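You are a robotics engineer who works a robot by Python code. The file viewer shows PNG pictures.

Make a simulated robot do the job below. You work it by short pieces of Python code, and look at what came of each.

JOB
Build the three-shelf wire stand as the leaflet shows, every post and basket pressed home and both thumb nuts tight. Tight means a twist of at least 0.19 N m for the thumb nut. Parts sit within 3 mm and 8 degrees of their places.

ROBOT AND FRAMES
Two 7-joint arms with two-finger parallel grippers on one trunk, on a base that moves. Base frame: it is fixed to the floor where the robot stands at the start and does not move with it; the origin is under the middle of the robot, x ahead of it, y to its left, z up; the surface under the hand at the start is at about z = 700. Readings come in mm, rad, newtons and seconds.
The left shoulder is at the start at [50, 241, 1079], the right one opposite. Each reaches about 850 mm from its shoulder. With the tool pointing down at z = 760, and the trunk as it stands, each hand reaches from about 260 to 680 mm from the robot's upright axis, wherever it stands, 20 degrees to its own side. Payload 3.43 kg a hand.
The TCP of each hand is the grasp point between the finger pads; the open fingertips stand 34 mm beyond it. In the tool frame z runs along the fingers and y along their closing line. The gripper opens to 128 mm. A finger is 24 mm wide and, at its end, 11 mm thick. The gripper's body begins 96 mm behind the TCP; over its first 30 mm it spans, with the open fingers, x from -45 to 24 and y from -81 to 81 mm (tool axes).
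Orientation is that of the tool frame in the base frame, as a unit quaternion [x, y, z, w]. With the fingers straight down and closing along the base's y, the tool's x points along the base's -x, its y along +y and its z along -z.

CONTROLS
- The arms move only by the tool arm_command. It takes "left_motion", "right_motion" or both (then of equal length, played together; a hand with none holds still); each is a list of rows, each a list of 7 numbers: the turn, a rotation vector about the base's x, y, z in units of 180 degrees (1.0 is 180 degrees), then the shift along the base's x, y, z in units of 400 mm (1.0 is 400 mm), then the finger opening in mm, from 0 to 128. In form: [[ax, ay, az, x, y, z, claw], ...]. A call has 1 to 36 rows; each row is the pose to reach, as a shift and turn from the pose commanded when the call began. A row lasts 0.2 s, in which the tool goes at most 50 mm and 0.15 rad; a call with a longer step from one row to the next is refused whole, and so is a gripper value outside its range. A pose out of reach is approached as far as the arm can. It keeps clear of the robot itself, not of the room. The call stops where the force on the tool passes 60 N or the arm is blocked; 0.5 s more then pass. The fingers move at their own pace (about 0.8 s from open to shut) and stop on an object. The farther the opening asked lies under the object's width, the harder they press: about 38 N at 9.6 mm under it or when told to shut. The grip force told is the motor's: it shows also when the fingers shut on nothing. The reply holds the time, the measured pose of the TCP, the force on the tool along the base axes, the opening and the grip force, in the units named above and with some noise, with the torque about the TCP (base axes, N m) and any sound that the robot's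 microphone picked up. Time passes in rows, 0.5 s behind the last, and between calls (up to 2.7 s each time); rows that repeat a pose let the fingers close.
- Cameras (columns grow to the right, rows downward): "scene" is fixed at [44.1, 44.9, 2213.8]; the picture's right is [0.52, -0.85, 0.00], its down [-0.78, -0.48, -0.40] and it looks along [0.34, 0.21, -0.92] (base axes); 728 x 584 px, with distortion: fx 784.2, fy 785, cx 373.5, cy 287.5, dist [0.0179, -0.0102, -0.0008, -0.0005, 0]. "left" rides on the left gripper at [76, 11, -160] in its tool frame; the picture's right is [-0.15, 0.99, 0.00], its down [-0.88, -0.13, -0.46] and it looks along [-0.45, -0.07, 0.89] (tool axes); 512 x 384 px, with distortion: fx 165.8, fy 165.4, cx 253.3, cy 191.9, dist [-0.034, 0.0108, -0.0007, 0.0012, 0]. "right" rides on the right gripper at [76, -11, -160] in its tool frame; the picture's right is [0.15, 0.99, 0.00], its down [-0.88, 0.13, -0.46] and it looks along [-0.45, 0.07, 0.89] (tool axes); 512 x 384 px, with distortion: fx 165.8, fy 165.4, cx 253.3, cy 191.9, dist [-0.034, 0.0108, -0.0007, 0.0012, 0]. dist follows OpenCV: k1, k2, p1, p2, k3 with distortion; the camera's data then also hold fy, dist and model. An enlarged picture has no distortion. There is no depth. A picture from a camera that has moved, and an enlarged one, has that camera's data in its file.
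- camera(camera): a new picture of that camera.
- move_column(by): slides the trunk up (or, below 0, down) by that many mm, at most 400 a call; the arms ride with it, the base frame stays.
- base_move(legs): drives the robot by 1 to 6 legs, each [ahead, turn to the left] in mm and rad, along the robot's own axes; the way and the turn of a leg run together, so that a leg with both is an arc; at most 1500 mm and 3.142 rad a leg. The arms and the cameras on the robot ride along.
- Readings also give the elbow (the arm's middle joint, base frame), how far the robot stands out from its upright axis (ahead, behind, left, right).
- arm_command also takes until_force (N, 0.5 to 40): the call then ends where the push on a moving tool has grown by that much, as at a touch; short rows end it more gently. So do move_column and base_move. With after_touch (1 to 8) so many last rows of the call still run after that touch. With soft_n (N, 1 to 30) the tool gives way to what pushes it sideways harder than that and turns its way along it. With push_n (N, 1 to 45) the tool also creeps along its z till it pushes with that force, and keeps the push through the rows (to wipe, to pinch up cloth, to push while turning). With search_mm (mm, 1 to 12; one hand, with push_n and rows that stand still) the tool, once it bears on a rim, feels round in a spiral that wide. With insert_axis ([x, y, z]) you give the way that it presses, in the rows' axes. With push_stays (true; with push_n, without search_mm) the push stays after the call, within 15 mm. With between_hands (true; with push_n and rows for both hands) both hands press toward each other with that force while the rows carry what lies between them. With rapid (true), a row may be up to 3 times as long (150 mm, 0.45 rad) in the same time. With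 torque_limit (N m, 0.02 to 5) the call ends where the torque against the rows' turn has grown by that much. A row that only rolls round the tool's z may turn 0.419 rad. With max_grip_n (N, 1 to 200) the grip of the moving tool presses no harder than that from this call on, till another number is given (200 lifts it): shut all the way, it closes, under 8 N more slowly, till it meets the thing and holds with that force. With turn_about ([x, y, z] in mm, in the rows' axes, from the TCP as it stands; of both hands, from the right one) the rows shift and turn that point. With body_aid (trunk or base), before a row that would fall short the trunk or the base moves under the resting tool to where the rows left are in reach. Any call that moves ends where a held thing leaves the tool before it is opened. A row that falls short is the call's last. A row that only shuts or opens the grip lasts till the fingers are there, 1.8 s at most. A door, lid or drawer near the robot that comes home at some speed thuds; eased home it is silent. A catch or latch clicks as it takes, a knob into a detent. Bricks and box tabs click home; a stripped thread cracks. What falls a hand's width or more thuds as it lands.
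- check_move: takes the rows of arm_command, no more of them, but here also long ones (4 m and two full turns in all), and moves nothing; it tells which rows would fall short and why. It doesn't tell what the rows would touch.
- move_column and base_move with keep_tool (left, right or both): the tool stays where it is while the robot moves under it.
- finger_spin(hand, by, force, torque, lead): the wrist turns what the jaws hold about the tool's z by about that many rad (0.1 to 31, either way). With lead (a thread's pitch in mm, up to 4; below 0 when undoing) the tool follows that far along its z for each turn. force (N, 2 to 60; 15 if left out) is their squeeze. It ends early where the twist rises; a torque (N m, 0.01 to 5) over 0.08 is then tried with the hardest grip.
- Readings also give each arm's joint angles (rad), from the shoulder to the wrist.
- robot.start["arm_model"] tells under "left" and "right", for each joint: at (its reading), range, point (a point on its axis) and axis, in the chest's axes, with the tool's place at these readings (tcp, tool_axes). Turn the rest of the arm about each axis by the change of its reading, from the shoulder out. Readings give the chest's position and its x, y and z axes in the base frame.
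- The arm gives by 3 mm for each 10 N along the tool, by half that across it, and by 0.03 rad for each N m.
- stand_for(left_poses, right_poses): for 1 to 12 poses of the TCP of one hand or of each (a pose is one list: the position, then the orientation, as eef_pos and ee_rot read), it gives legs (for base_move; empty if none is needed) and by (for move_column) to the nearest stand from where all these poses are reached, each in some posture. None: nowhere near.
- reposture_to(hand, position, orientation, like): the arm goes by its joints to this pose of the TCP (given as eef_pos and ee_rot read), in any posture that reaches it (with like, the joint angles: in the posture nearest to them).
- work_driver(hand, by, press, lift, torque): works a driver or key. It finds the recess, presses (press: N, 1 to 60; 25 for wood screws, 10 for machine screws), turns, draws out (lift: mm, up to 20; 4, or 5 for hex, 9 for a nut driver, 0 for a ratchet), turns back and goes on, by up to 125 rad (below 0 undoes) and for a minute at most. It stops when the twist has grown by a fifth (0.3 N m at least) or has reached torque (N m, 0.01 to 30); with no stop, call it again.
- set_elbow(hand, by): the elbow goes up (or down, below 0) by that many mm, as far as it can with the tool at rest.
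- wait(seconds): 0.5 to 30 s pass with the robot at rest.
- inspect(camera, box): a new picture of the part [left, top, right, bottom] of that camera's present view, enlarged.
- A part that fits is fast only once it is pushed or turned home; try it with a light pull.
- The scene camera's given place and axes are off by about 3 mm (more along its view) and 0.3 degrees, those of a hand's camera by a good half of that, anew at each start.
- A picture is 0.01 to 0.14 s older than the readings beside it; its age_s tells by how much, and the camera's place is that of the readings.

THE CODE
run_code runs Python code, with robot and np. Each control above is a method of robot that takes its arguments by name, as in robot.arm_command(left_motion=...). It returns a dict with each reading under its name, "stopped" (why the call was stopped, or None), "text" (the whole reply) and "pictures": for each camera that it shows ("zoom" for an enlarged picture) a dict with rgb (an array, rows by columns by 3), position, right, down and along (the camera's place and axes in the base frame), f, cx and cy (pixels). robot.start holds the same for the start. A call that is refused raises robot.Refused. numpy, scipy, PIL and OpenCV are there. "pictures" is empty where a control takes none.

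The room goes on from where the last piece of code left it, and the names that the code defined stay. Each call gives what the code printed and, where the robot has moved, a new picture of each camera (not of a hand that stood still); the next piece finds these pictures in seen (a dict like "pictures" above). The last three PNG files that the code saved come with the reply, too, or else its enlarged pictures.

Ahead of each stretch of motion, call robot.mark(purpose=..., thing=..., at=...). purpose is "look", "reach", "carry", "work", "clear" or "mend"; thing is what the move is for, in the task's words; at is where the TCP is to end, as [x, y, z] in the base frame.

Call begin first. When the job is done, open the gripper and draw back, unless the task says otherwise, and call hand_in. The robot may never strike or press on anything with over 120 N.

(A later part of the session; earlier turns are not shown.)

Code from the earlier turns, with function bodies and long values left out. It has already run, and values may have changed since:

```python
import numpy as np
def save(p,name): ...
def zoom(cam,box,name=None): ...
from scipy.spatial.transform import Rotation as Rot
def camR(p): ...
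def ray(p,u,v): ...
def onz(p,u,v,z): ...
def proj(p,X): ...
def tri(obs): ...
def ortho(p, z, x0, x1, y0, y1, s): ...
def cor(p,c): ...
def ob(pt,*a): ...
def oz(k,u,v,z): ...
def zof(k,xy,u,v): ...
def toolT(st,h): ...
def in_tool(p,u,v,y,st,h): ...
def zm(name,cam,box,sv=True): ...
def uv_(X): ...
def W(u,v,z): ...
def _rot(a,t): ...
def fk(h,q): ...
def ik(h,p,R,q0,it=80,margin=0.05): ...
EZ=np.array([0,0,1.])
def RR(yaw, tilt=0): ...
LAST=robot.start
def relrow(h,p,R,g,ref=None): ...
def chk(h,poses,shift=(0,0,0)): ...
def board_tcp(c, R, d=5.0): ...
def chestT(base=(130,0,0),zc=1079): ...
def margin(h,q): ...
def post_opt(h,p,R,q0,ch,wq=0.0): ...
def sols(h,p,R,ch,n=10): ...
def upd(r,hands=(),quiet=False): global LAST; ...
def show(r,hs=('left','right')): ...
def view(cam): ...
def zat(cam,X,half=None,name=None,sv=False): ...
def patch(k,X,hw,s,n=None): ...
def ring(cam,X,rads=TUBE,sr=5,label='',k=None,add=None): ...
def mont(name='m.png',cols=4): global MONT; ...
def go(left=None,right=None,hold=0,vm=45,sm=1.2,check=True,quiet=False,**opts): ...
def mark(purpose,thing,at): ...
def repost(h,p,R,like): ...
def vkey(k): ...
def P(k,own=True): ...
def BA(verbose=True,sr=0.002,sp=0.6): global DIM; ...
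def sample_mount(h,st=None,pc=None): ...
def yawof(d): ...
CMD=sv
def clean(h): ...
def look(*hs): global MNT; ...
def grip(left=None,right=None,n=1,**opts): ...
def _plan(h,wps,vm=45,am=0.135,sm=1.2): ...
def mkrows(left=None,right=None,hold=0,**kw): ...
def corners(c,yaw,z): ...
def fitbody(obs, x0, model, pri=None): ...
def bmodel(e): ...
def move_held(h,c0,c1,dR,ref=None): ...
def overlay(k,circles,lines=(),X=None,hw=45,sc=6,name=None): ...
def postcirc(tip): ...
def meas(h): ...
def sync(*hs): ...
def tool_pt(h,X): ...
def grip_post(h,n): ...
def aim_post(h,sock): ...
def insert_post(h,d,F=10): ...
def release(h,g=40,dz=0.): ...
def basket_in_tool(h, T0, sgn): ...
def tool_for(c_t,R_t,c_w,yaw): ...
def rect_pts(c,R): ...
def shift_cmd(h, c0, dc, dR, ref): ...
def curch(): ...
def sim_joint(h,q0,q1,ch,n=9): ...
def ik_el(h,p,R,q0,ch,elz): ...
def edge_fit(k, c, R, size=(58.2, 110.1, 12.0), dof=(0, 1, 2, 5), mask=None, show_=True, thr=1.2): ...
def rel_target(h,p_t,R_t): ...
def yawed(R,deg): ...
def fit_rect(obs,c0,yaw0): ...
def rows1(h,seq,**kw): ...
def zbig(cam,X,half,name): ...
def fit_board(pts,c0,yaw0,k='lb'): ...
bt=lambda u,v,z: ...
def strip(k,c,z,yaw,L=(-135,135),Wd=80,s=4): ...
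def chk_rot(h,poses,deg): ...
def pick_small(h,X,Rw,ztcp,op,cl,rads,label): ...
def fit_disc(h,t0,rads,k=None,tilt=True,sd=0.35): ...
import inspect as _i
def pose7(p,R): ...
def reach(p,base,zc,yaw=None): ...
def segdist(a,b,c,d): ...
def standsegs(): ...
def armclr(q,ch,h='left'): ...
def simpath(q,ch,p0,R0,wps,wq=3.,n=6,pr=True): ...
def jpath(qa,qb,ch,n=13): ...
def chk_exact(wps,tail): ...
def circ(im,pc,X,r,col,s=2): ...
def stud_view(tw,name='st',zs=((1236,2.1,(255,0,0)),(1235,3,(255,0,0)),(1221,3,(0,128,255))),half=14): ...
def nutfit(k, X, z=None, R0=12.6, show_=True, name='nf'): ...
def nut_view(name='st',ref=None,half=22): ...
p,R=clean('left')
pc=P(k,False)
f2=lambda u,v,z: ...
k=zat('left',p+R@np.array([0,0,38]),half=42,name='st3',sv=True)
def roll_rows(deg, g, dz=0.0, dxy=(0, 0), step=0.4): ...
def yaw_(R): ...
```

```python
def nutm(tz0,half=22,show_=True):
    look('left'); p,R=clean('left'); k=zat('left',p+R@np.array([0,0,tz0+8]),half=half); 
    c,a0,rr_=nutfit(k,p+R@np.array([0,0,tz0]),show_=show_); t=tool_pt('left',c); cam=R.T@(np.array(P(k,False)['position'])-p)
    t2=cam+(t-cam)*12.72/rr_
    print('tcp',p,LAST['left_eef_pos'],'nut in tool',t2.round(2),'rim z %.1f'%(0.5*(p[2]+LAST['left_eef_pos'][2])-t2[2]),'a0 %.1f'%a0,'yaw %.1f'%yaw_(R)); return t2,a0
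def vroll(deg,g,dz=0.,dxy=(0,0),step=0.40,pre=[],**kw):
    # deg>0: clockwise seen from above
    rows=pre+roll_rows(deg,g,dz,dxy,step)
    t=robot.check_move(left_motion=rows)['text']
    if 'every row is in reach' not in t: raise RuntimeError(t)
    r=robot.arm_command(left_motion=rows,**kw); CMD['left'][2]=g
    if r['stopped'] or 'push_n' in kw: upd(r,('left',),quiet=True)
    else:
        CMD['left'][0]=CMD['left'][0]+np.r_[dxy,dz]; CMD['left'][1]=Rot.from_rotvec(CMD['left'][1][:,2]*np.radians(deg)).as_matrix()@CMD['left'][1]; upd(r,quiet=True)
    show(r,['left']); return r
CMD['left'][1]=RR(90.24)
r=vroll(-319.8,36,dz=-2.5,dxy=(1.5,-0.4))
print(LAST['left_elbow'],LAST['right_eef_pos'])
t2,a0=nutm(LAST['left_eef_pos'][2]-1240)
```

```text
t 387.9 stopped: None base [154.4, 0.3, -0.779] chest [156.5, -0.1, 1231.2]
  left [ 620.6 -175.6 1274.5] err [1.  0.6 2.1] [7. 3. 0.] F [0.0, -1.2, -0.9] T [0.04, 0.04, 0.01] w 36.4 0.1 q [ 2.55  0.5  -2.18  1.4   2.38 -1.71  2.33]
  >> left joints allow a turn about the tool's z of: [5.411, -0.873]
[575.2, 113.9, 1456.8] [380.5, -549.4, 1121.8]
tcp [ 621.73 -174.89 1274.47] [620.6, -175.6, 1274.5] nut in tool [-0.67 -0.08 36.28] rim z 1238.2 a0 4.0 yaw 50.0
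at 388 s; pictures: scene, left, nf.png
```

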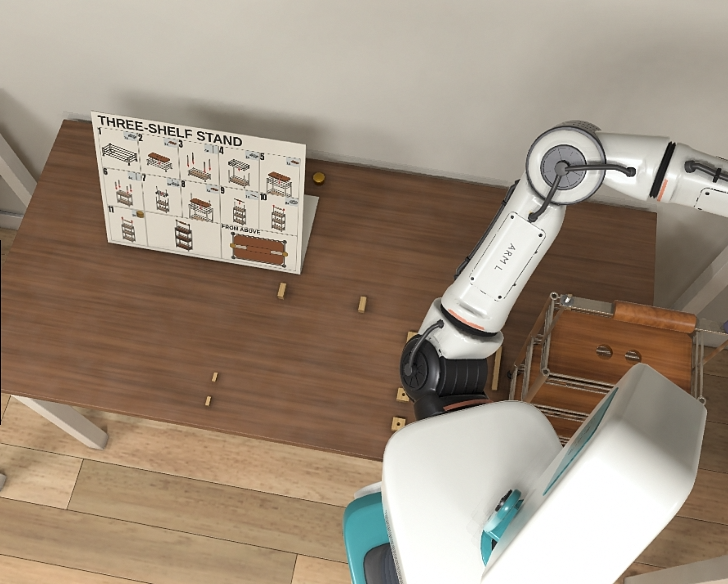

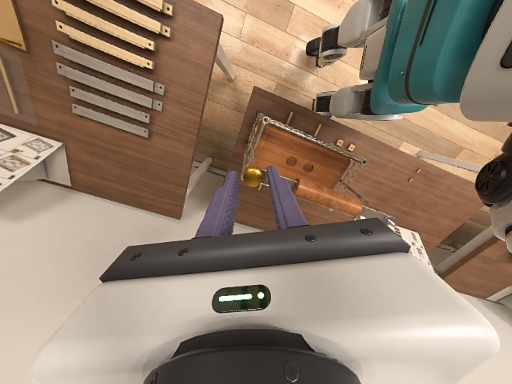

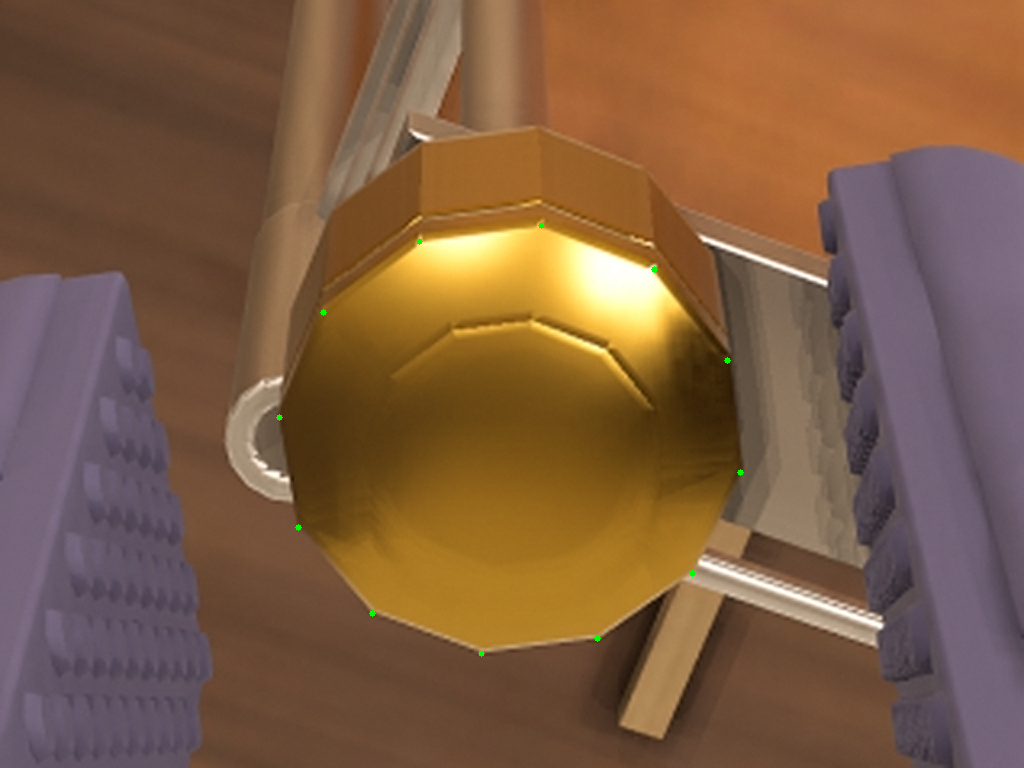

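```python
R=CMD['left'][1]; d=R@np.array([-0.5,0,0])-EZ*9.5
r=go(left=[(CMD['left'][0]+d,R,32,4)],until_force=8)
t2,a0=nutm(27,show_=False)
assert not r['stopped'] and np.hypot(*t2[:2])<2
r=grip(left=21)
r=vroll(270,21,dz=-0.75,torque_limit=0.12)
print(LAST['left_elbow'],LAST['right_eef_pos'])
t2,a0=nutm(26.5)
```

```text
t 389.0 stopped: None base [154.4, 0.3, -0.779] chest [156.7, -0.0, 1231.2]
  left [ 621.9 -175.6 1262.5] err [ 1.98  0.22 -0.4 ] [7. 3. 0.] F [-0.6, 0.2, -0.3] T [-0.01, 0.01, 0.0] w 32.2 0.1 q [ 2.54  0.52 -2.19  1.43  2.37 -1.68  2.35]
  >> left joints allow a turn about the tool's z of: [5.585, -0.873]
tcp [ 622.2  -174.92 1262.36] [621.9, -175.6, 1262.5] nut in tool [ 0.19  0.35 25.94] rim z 1236.5 a0 4.6 yaw 49.9
t 389.6 stopped: None base [154.4, 0.3, -0.779] chest [156.6, 0.1, 1231.2]
  left [ 621.6 -175.3 1262.2] err [ 1.68  0.52 -0.7 ] [ 8.  2. -2.] F [-0.4, 0.7, -0.4] T [0.05, 0.03, -0.02] w 24.4 11.4 q [ 2.54  0.52 -2.19  1.43  2.37 -1.68  2.35]
  >> left joints allow a turn about the tool's z of: [5.585, -0.873]
  >> heard: pop
t 392.6 stopped: None base [154.4, 0.3, -0.779] chest [156.6, 0.2, 1231.7]
  left [ 620.7 -175.8 1261.4] err [ 0.78  0.02 -0.75] [-2.  5. -3.] F [-2.9, 2.4, 0.3] T [-0.02, 0.05, 0.04] w 24.4 11.8 q [ 2.25  0.62 -1.73  1.45  2.1  -1.88 -2.2 ]
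  >> left joints allow a turn about the tool's z of: [0.873, -5.585]
[625.6, 105.0, 1396.3] [380.6, -549.2, 1121.9]
tcp [ 619.7  -173.05 1262.78] [620.7, -175.8, 1261.4] nut in tool [ 1.16 -0.27 23.49] rim z 1238.6 a0 4.3 yaw 139.8
at 393 s; pictures: scene, left, nf.png
```

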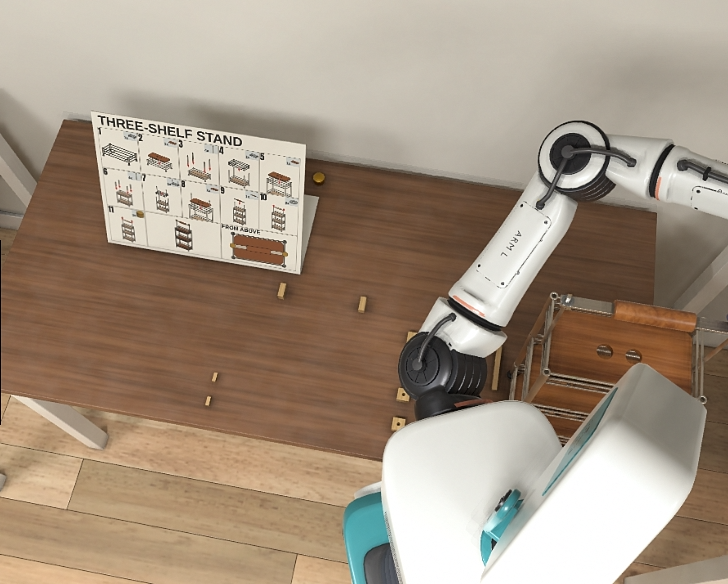

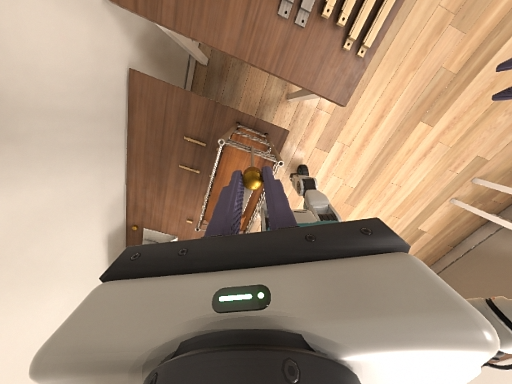

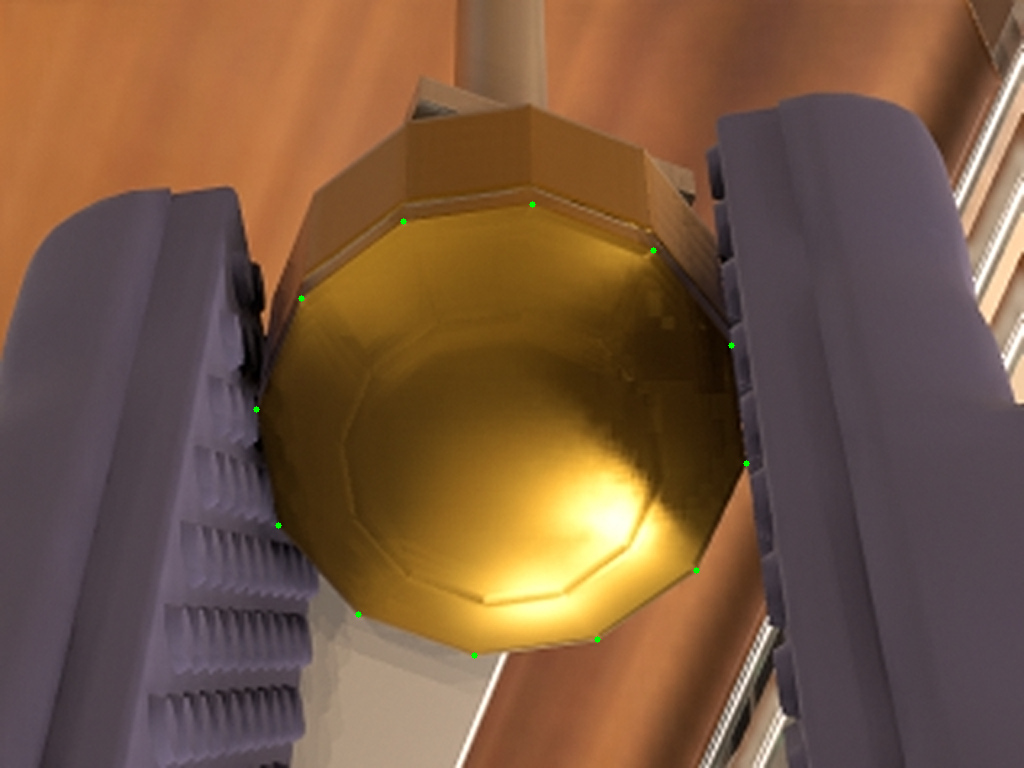

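```python
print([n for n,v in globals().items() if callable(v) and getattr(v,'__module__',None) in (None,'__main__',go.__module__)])
r=vroll(-270,33,dxy=(-0.4,0.3),pre=[[0,0,0,0,0,0,33.]])
t2,a0=nutm(25)
look('scene'); zm('sj','scene',[495,280,728,467])
```

```text
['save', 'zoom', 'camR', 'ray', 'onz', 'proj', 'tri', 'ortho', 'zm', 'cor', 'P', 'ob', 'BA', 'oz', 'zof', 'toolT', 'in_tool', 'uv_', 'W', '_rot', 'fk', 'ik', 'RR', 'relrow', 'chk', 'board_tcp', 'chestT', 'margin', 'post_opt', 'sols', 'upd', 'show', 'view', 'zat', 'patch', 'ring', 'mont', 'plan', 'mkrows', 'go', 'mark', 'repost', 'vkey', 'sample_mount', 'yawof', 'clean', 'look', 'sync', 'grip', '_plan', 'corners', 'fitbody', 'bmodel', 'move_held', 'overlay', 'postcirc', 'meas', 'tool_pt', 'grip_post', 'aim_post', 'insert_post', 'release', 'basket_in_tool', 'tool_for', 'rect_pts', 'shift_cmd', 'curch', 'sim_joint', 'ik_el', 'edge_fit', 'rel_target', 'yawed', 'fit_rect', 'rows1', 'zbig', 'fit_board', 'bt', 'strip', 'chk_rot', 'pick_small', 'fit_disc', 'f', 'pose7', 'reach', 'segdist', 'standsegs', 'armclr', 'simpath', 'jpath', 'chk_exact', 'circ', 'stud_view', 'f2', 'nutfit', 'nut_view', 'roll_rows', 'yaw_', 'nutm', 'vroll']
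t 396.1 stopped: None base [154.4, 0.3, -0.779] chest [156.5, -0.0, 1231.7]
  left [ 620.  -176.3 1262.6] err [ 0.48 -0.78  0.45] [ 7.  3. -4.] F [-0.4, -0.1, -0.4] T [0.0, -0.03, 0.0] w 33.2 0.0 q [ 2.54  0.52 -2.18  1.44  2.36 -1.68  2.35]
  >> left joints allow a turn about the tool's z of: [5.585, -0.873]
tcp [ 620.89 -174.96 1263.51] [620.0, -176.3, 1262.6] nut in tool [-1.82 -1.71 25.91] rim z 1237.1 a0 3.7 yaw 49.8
at 396 s; pictures: scene, left, nf.png, sj.png
```

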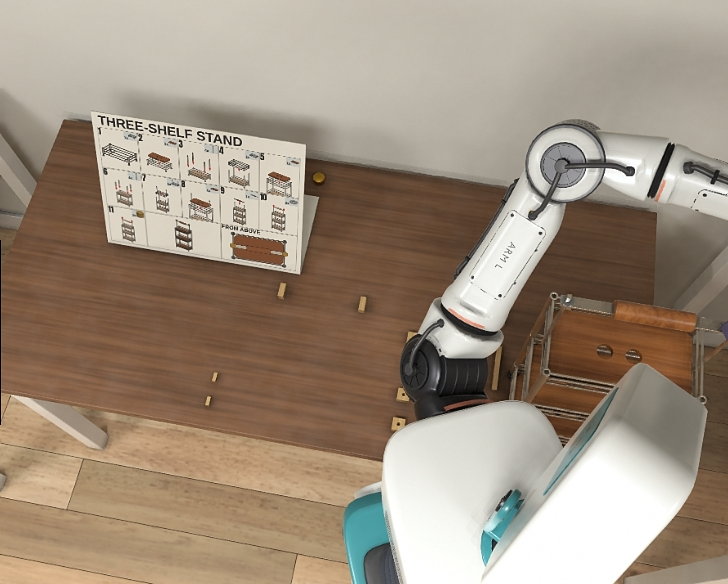

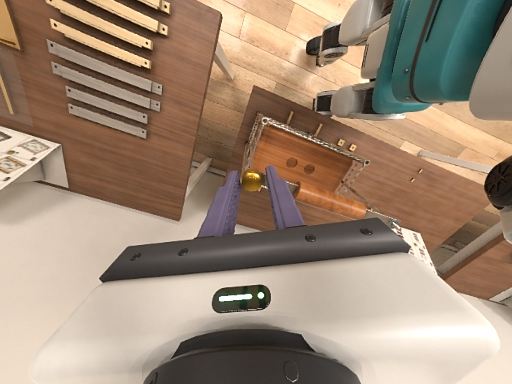

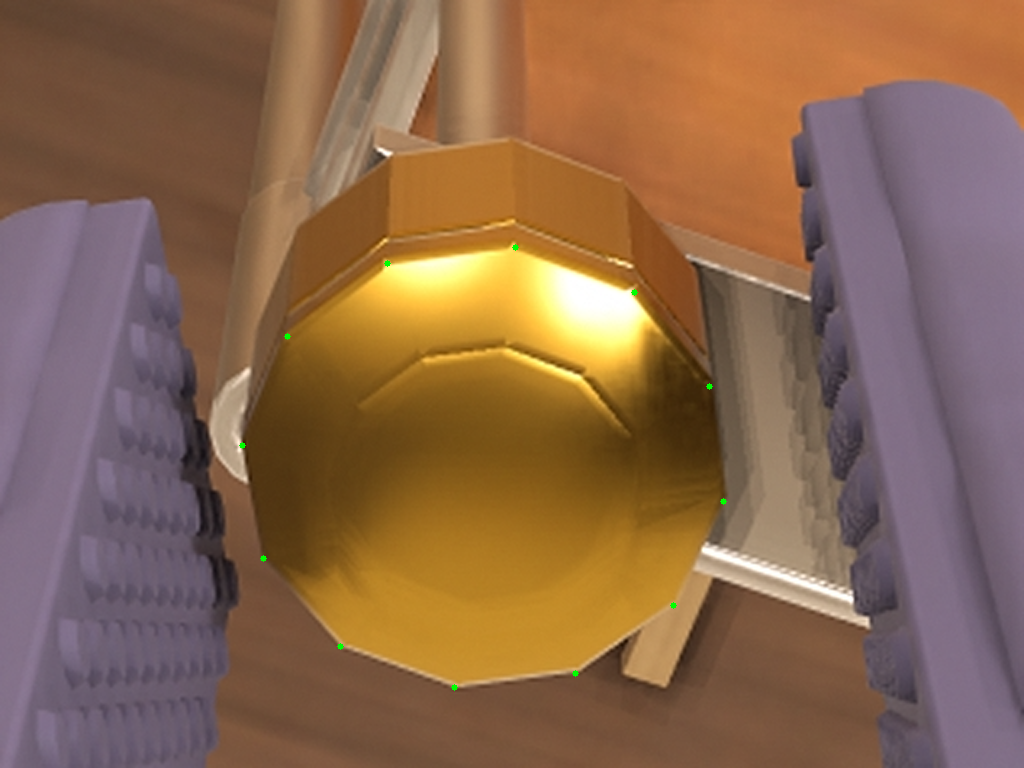

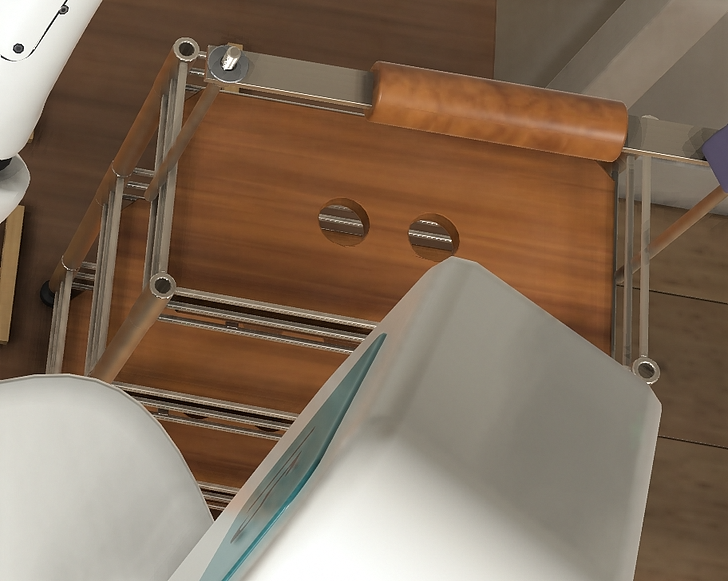

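```python
R=CMD['left'][1]; d=R@np.array([-1.2,-1.3,0])
r=rows1('left',[d,d]); t2,a0=nutm(25.5,show_=False)
assert np.hypot(*t2[:2])<1.6
r=grip(left=0,max_grip_n=7)
r=vroll(270,0,dz=-0.75,torque_limit=0.1)
t2,a0=nutm(24.5)
```

```text
t 396.5 stopped: None base [154.4, 0.3, -0.779] chest [156.7, -0.0, 1231.7]
  left [ 622.2 -175.7 1263.1] err [ 0.91 -0.27  0.95] [ 7.  3. -9.] F [-0.5, 0.0, -0.1] T [-0.05, -0.02, 0.01] w 33.2 0.0 q [ 2.53  0.52 -2.18  1.43  2.36 -1.69  2.34]
  >> left joints allow a turn about the tool's z of: [5.585, -0.873]
tcp [ 624.82 -174.59 1262.81] [622.2, -175.7, 1263.1] nut in tool [-1.31 -0.74 26.28] rim z 1236.7 a0 3.8 yaw 49.5
t 398.7 stopped: None base [154.4, 0.3, -0.779] chest [156.7, -0.0, 1231.7]
  left [ 622.2 -175.5 1262.9] err [ 0.91 -0.07  0.75] [ 8.  2. -2.] F [0.1, -0.2, 0.5] T [0.0, 0.07, 0.01] w 24.3 8.2 q [ 2.53  0.52 -2.18  1.43  2.36 -1.68  2.35]
  >> left joints allow a turn about the tool's z of: [5.585, -0.873]
t 401.6 stopped: None base [154.4, 0.3, -0.779] chest [156.9, 0.5, 1230.2]
  left [ 621.  -175.9 1261.5] err [-0.29 -0.47  0.1 ] [ -2.   7. -11.] F [-2.3, -0.1, 0.3] T [0.02, 0.02, 0.02] w 24.3 8.4 q [ 2.23  0.63 -1.69  1.44  2.08 -1.9  -2.2 ]
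  >> left joints allow a turn about the tool's z of: [0.873, -5.585]
tcp [ 620.51 -173.06 1263.24] [621.0, -175.9, 1261.5] nut in tool [ 0.57 -0.29 24.43] rim z 1237.9 a0 3.4 yaw 139.4
at 402 s; pictures: scene, left, nf.png
```

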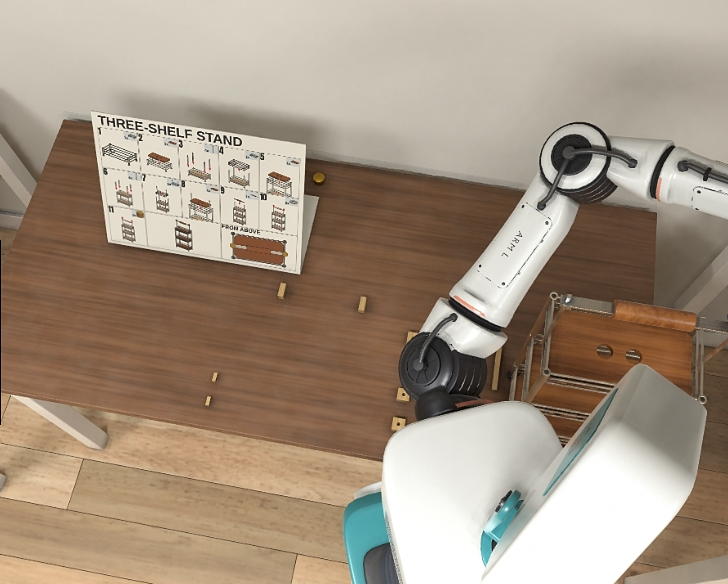

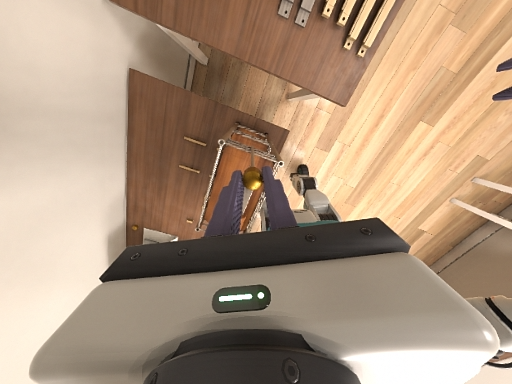

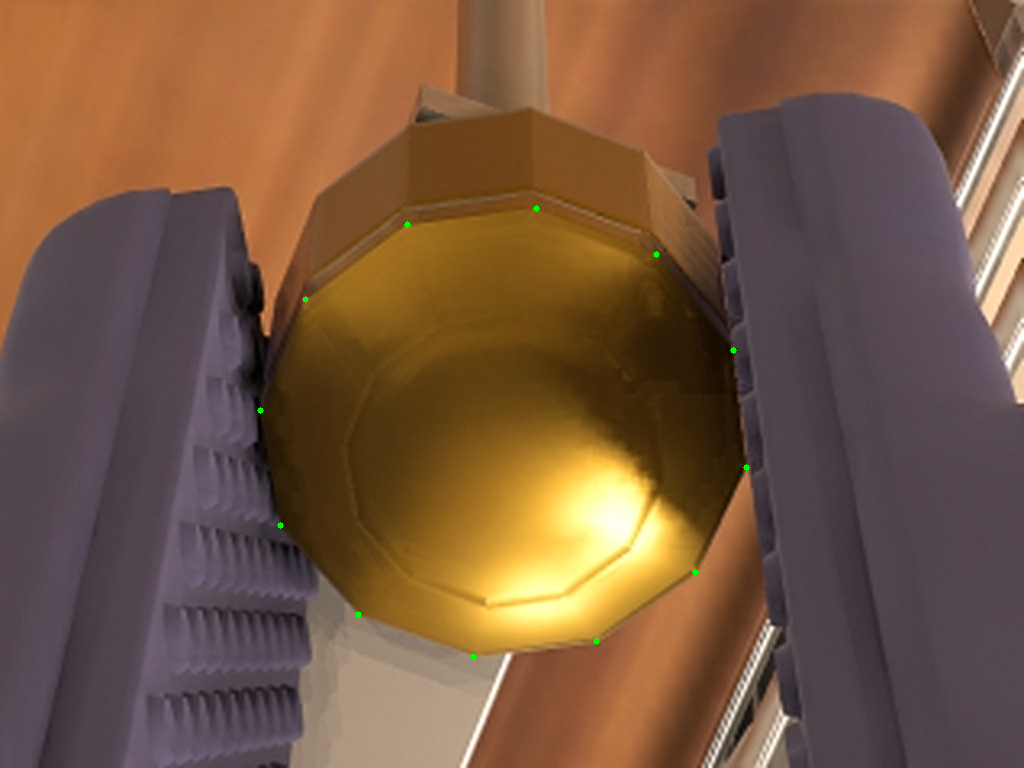

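```python
def stroke(n=3,deg=270,tz=25.,lim=0.1):
    for i in range(n):
        r=vroll(-deg,33,pre=[[0,0,0,0,0,0,33.]])
        t2,a0=nutm(tz,show_=False)
        d=CMD['left'][1]@np.array([t2[0]*0.3,t2[1]*0.7,0])
        if abs(t2[1])>1.0 or abs(t2[0])>2.2: rows1('left',[d,d])
        r=grip(left=0,max_grip_n=7)
        if 'heard' in r['text']: return r
        r=vroll(deg,0,dz=-deg/360,torque_limit=lim)
        if r['stopped'] or 'heard' in r['text']: return r
    return r
r=stroke(2)
t2,a0=nutm(24.5)
```

```text
t 404.9 stopped: None base [154.4, 0.3, -0.779] chest [157.3, 0.9, 1232.9]
  left [ 623.5 -175.7 1263.2] err [ 2.21 -0.27  1.8 ] [5. 4. 0.] F [0.1, -0.8, 0.1] T [0.03, 0.02, 0.0] w 33.6 0.0 q [ 2.52  0.53 -2.16  1.43  2.34 -1.69  2.36]
  >> left joints allow a turn about the tool's z of: [5.585, -0.873]
tcp [ 622.39 -174.54 1263.83] [623.5, -175.7, 1263.2] nut in tool [-0.63 -0.83 25.15] rim z 1238.4 a0 4.3 yaw 50.2
t 406.9 stopped: None base [154.4, 0.3, -0.779] chest [157.3, 0.9, 1232.9]
  left [ 623.4 -175.4 1262.9] err [2.11 0.03 1.5 ] [ 6.  5. -4.] F [0.6, -0.4, -0.5] T [-0.03, -0.02, 0.01] w 24.4 7.5 q [ 2.52  0.53 -2.16  1.43  2.34 -1.69  2.35]
  >> left joints allow a turn about the tool's z of: [5.585, -0.873]
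t 409.8 stopped: None base [154.4, 0.3, -0.779] chest [156.4, -1.5, 1232.6]
  left [ 621.7 -174.9 1261.1] err [0.41 0.53 0.45] [-4.  8. -9.] F [-2.2, -1.1, -0.1] T [-0.03, 0.02, 0.03] w 24.4 7.8 q [ 2.26  0.63 -1.74  1.44  2.1  -1.88 -2.21]
  >> left joints allow a turn about the tool's z of: [0.873, -5.585]
t 413.3 stopped: None base [154.4, 0.3, -0.779] chest [157.5, -0.3, 1232.1]
  left [ 621.7 -175.7 1261.6] err [ 0.41 -0.27  0.95] [ 9.  4. -4.] F [-0.1, -0.2, -0.3] T [-0.02, 0.0, 0.03] w 33.4 0.0 q [ 2.51  0.53 -2.15  1.43  2.34 -1.7   2.36]
  >> left joints allow a turn about the tool's z of: [5.585, -0.873]
tcp [ 623.98 -173.12 1259.74] [621.7, -175.7, 1261.6] nut in tool [-0.24 -0.54 25.4 ] rim z 1235.3 a0 3.9 yaw 49.8
t 414.8 stopped: None base [154.4, 0.3, -0.779] chest [157.4, -0.3, 1232.1]
  left [ 623.  -174.9 1261.3] err [1.71 0.53 0.65] [ 7.  3. -2.] F [0.1, -0.7, 0.0] T [-0.05, -0.02, -0.01] w 24.5 8.0 q [ 2.51  0.53 -2.15  1.43  2.34 -1.7   2.36]
  >> left joints allow a turn about the tool's z of: [5.585, -0.873]
t 417.7 stopped: stopped in row 11 (left hand): the torque grew by the amount asked; the commanded pose is now the measured one base [154.4, 0.3, -0.779] chest [157.3, -0.4, 1231.8]
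  left [ 621. -176. 1261.] err [0. 0. 0.] [0. 0. 0.] F [-1.1, 0.0, 0.2] T [0.02, 0.02, -0.04] w 24.5 8.3 q [ 2.23  0.63 -1.69  1.44  2.08 -1.89 -1.5 ]
  >> left joints allow a turn about the tool's z of: [1.571, -4.887]
  >> stopped in row 11 (left hand): the torque grew by the amount asked; the commanded pose is now the measured one
tcp [ 620.66 -174.42 1262.67] [621.0, -176.0, 1261.0] nut in tool [-0.55 -0.31 24.4 ] rim z 1237.4 a0 16.2 yaw 179.7
at 418 s; pictures: scene, left, nf.png
```

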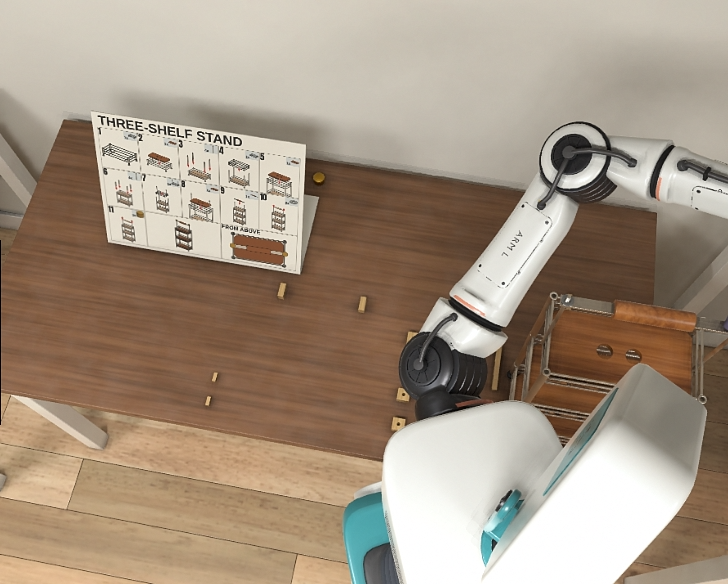

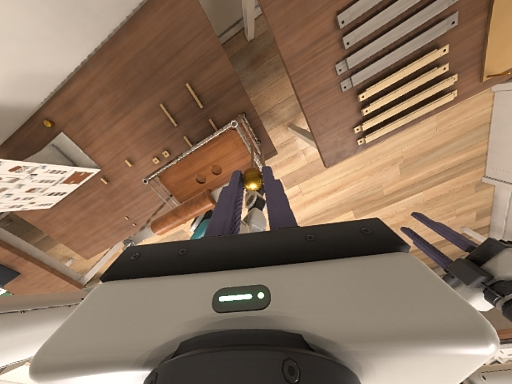

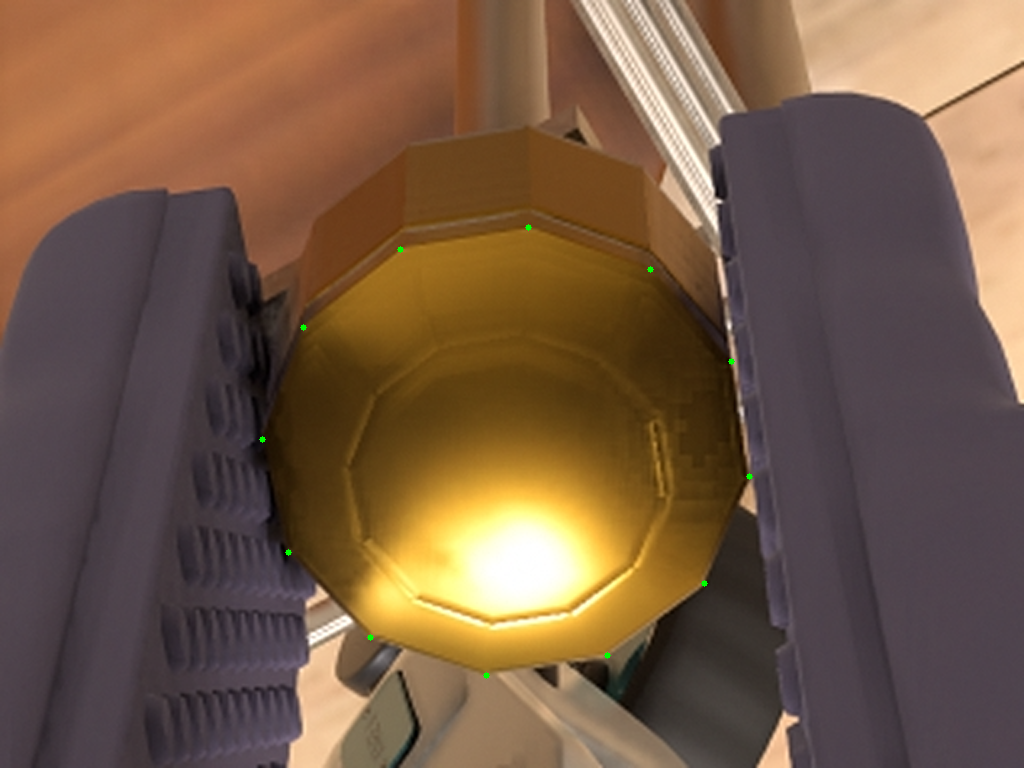

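```python
r=grip(left=0,max_grip_n=24)
y0=yaw_(toolT(r,'left')[1]); a_0=a0
r=vroll(48,0,step=np.radians(1.5),torque_limit=0.26)
print('turned',(y0-yaw_(toolT(r,'left')[1]))%360)
t2,a0=nutm(24.5)
```

```text
t 419.0 stopped: None base [154.4, 0.3, -0.779] chest [157.5, -0.1, 1231.1]
  left [ 621.5 -176.  1261.1] err [0.5 0.  0.1] [ 0.  2. -0.] F [-1.4, 0.7, -11.4] T [-0.1, 0.01, 0.04] w 23.9 21.7 q [ 2.23  0.63 -1.69  1.44  2.09 -1.9  -1.5 ]
  >> left joints allow a turn about the tool's z of: [1.571, -4.887]
t 427.0 stopped: None base [154.4, 0.3, -0.779] chest [157.8, -0.6, 1232.2]
  left [ 622.6 -175.1 1262. ] err [1.6 0.9 1. ] [0. 0. 4.] F [-0.6, 0.9, -9.4] T [0.02, 0.01, 0.17] w 24.1 21.9 q [ 2.23  0.63 -1.69  1.44  2.08 -1.9  -2.33]
  >> left joints allow a turn about the tool's z of: [0.698, -5.585]
turned 47.77652503498737
tcp [ 622.06 -173.89 1262.65] [622.6, -175.1, 1262.0] nut in tool [-0.82 -0.33 25.41] rim z 1236.9 a0 29.6 yaw 132.0
at 427 s; pictures: scene, left, nf.png
```

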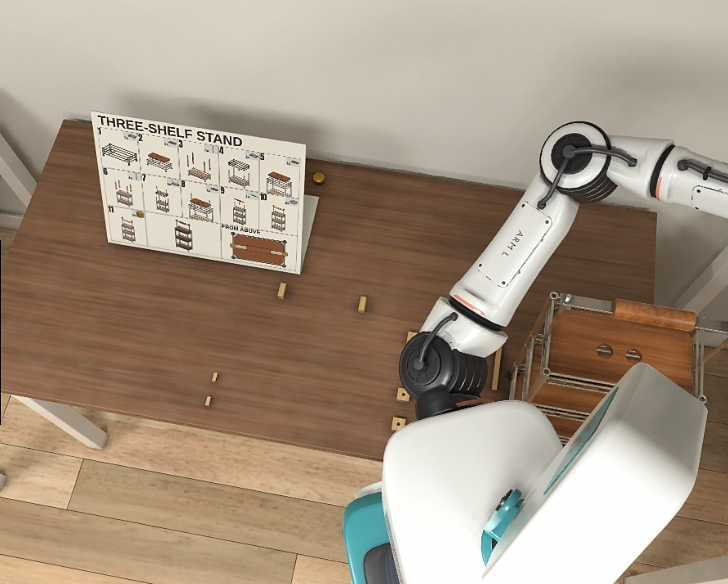

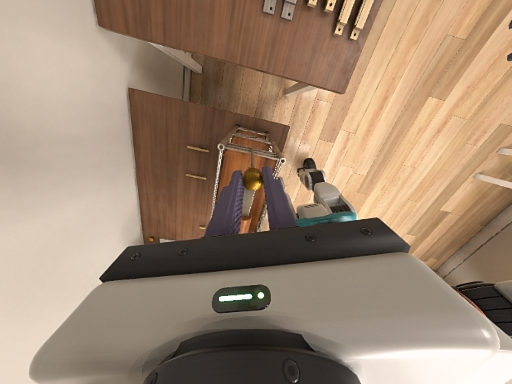

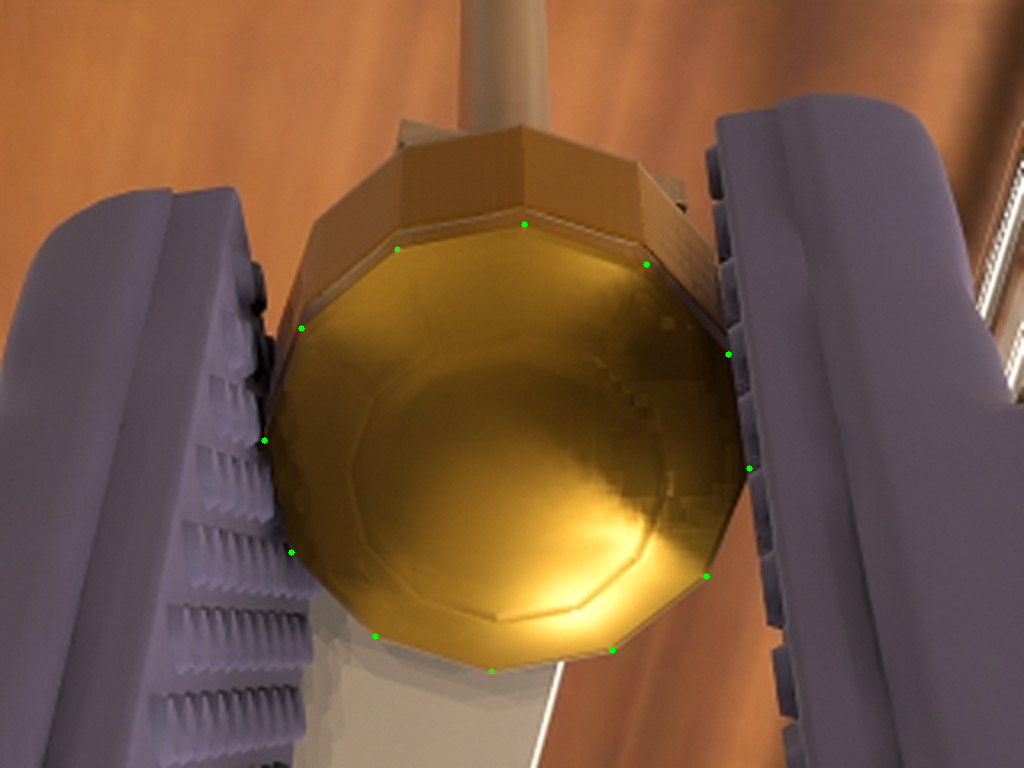

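```python
y0=yaw_(toolT(LAST,'left')[1])
ax_=CMD['left'][1][:,2]
rows=[[*[float(x) for x in ax_*a/180],0,0,float(-min(2.5,0.9*(i+1))/400),0.] for i,a in enumerate(np.arange(1,23)*1.5)]
print(robot.check_move(left_motion=rows)['text'])
r=robot.arm_command(left_motion=rows,torque_limit=0.12); upd(r,('left',),quiet=True); show(r,['left'])
print('turned',(y0-yaw_(toolT(r,'left')[1]))%360)
t2,a0=nutm(25)
```

```text
every row is in reach
t 433.4 stopped: None base [154.4, 0.3, -0.779] chest [157.5, -0.9, 1231.8]
  left [ 622.2 -176.7 1262. ] err [0. 0. 0.] [0. 0. 0.] F [-0.2, -2.7, -3.4] T [0.01, 0.0, 0.18] w 24.1 22.1 q [ 2.19  0.63 -1.62  1.44  2.05 -1.93 -2.88]
  >> left joints allow a turn about the tool's z of: [0.0, -6.283]
turned 32.50013935406962
tcp [ 622.27 -175.37 1261.18] [622.2, -176.7, 1262.0] nut in tool [-0.68 -0.37 24.88] rim z 1236.7 a0 26.8 yaw 99.5
at 433 s; pictures: scene, left, nf.png
```

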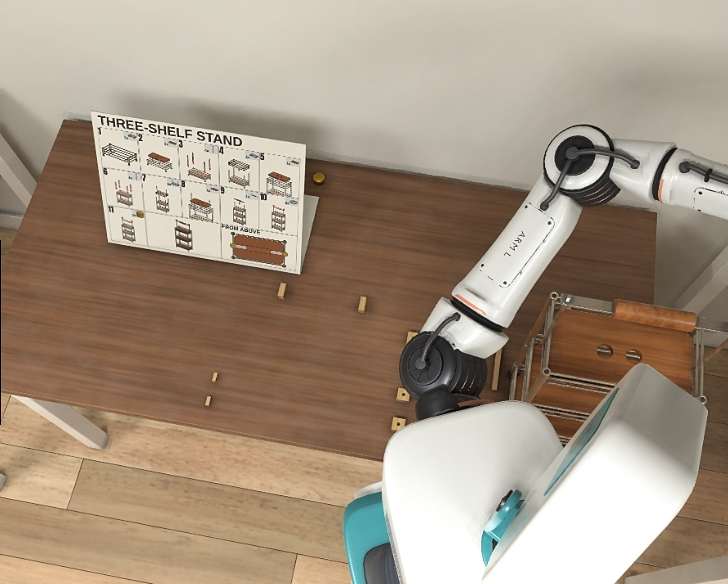

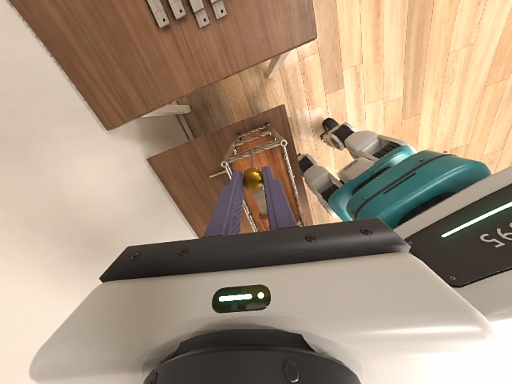

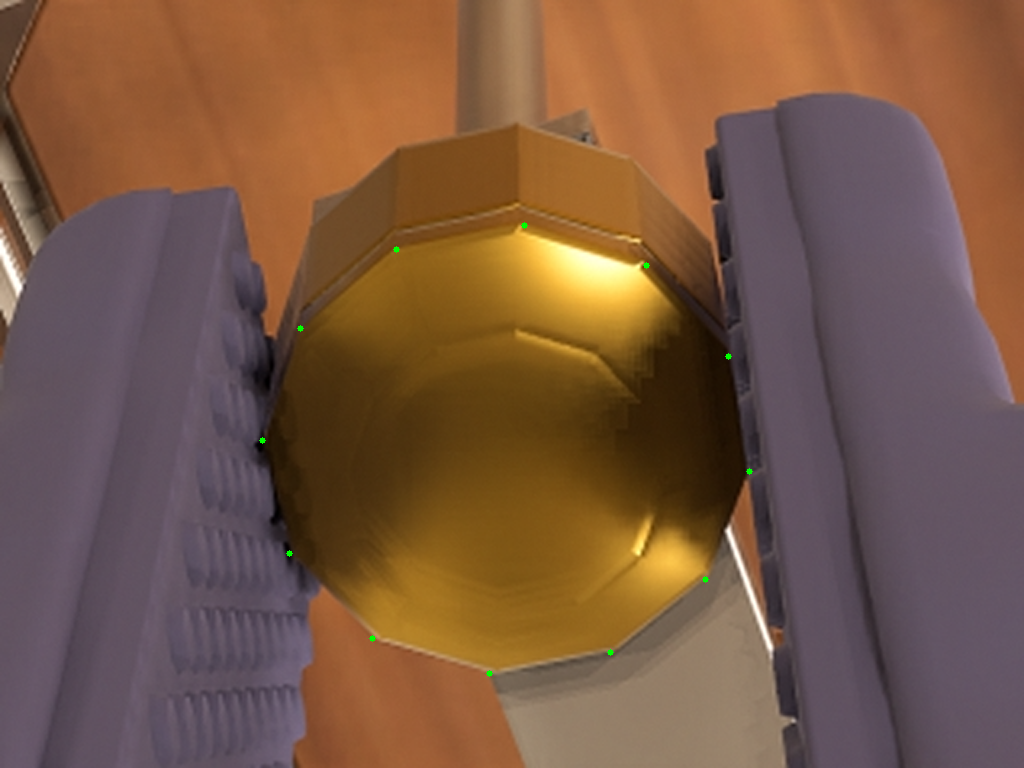

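```python
r=vroll(-152,33,dz=-0.5,pre=[[0,0,0,0,0,0,33.]])
t2,a0=nutm(25,show_=False)
d=CMD['left'][1]@np.array([t2[0]*0.3,t2[1]*0.7,0])
if abs(t2[1])>1.0 or abs(t2[0])>2.2: rows1('left',[d,d])
r=grip(left=0,max_grip_n=7); r=grip(left=0,max_grip_n=24)
y0=yaw_(toolT(r,'left')[1])
r=vroll(120,0,dz=-0.5,step=np.radians(4),torque_limit=0.27)
print('turned',(y0-yaw_(toolT(r,'left')[1]))%360)
t2,a0=nutm(25)
```

```text
t 436.5 stopped: None base [154.4, 0.3, -0.779] chest [157.3, -0.4, 1232.3]
  left [ 622.3 -176.4 1260.4] err [ 0.1  0.3 -1.1] [  3.  -2. -12.] F [0.1, 0.5, -0.1] T [-0.01, 0.02, -0.02] w 33.2 0.0 q [ 2.44  0.57 -2.04  1.44  2.27 -1.74 -0.37]
  >> left joints allow a turn about the tool's z of: [2.793, -3.491]
tcp [ 621.52 -175.22 1260.35] [622.3, -176.4, 1260.4] nut in tool [-1.87 -0.62 25.61] rim z 1234.8 a0 27.4 yaw -109.2
t 437.9 stopped: None base [154.4, 0.3, -0.779] chest [156.8, -0.8, 1232.9]
  left [ 622.1 -176.3 1260.4] err [-0.1  0.4 -1.1] [  3.  -2. -11.] F [-0.2, 0.4, 0.4] T [-0.01, 0.03, 0.01] w 24.4 6.4 q [ 2.44  0.57 -2.04  1.44  2.27 -1.74 -0.37]
  >> left joints allow a turn about the tool's z of: [2.793, -3.491]
t 438.9 stopped: None base [154.4, 0.3, -0.779] chest [156.8, -0.8, 1232.9]
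  left [ 622.1 -176.3 1260.4] err [-0.1  0.4 -1.1] [  3.  -2. -11.] F [0.5, 0.0, 0.4] T [0.03, 0.0, 0.02] w 24.1 21.9 q [ 2.44  0.57 -2.04  1.44  2.27 -1.74 -0.37]
  >> left joints allow a turn about the tool's z of: [2.793, -3.491]
t 445.2 stopped: stopped in row 20 (left hand): the torque grew by the amount asked; the commanded pose is now the measured one base [154.4, 0.3, -0.779] chest [156.9, -0.8, 1232.9]
  left [ 621.4 -175.6 1261. ] err [0. 0. 0.] [0. 0. 0.] F [0.6, -1.0, -0.1] T [-0.03, -0.06, -0.1] w 24.1 21.3 q [ 2.31  0.62 -1.82  1.45  2.15 -1.83 -1.59]
  >> left joints allow a turn about the tool's z of: [1.396, -4.887]
  >> stopped in row 20 (left hand): the torque grew by the amount asked; the commanded pose is now the measured one
turned 74.42694078470038
tcp [ 621.16 -175.1  1259.75] [621.4, -175.6, 1261.0] nut in tool [-0.37 -0.31 24.04] rim z 1236.3 a0 13.0 yaw 176.4
at 445 s; pictures: scene, left, nf.png
```

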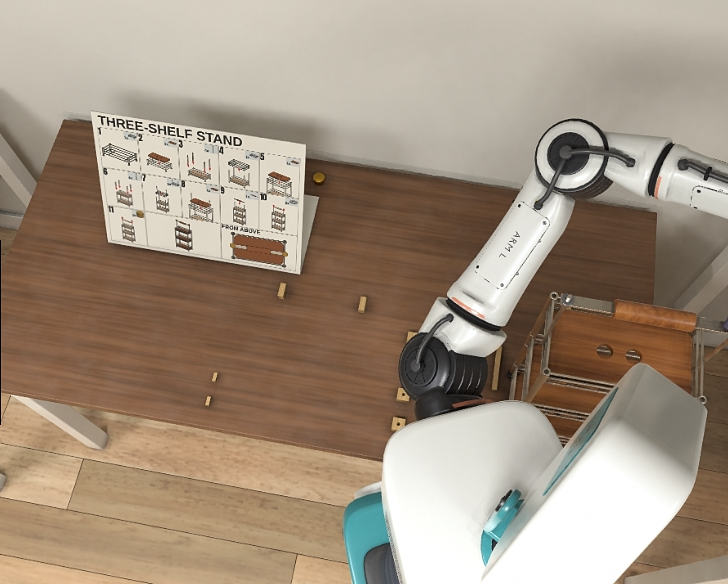

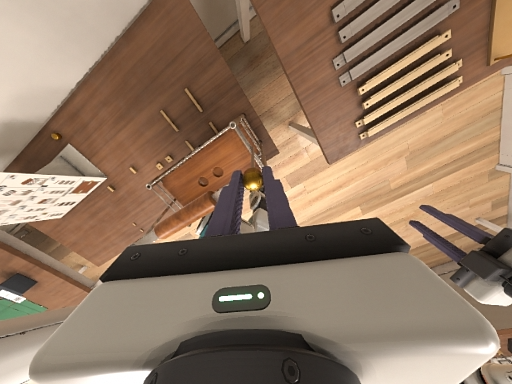

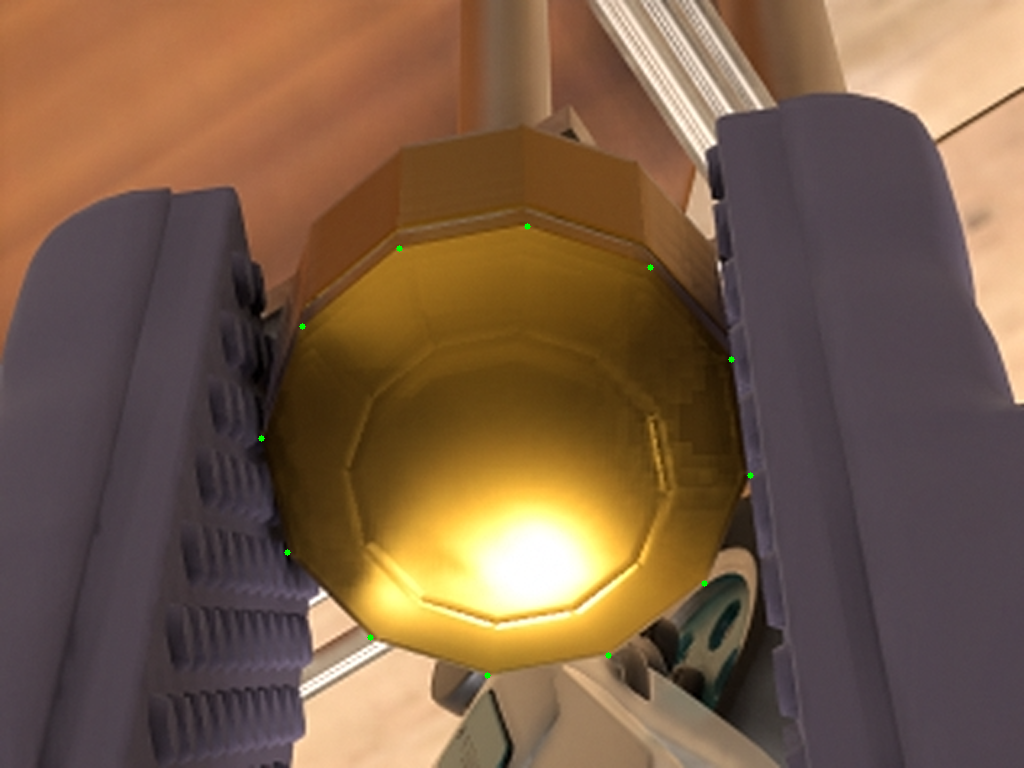

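```python
r=vroll(5,0,step=np.radians(1.7))
t2,a0=nutm(24.5,show_=False)
print([robot.camera(camera='left').get('left_torque') for _ in range(4)])
```

```text
t 446.1 stopped: None base [154.4, 0.3, -0.779] chest [157.3, -1.2, 1232.8]
  left [ 621.6 -175.6 1261.1] err [0.2 0.  0.1] [ 4.  2. 17.] F [-1.2, -0.6, -6.8] T [0.03, 0.02, 0.16] w 24.1 21.7 q [ 2.3   0.62 -1.81  1.44  2.14 -1.84 -1.66]
  >> left joints allow a turn about the tool's z of: [1.396, -4.887]
tcp [ 620.6  -175.11 1261.1 ] [621.6, -175.6, 1261.1] nut in tool [-0.51 -0.31 23.91] rim z 1237.2 a0 12.1 yaw 172.2
[None, None, None, None]
at 446 s; pictures: scene, left, 1202_zoom.png
```

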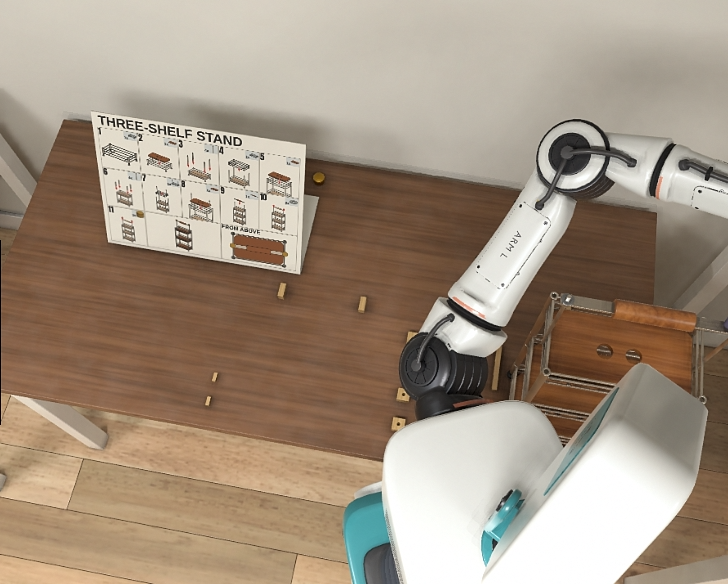

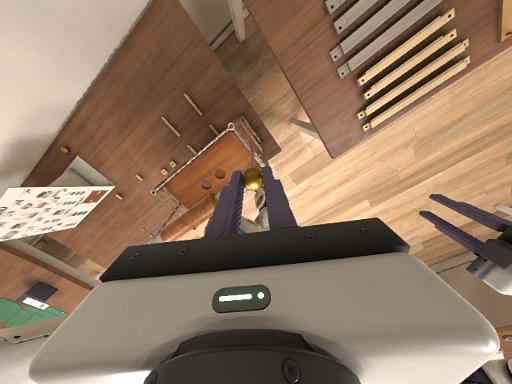

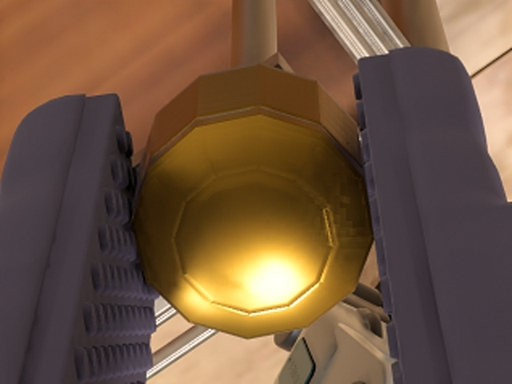

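```python
r=vroll(9,0,dz=-1.0,step=np.radians(2.3),torque_limit=0.2)
t2,a0=nutm(24.5,show_=False)
```

```text
t 447.6 stopped: None base [154.4, 0.3, -0.779] chest [157.1, -1.0, 1232.9]
  left [ 621.8 -175.7 1261.1] err [ 0.4 -0.1  1.1] [ 3.  0. 17.] F [-1.7, 0.2, -5.8] T [0.1, -0.02, 0.29] w 24.2 21.7 q [ 2.28  0.62 -1.77  1.45  2.12 -1.86 -1.8 ]
  >> left joints allow a turn about the tool's z of: [1.222, -5.061]
tcp [ 620.52 -174.09 1261.21] [621.8, -175.7, 1261.1] nut in tool [-0.62 -0.34 24.12] rim z 1237.0 a0 2.7 yaw 163.3
at 448 s; pictures: scene, left, 1211_zoom.png
```

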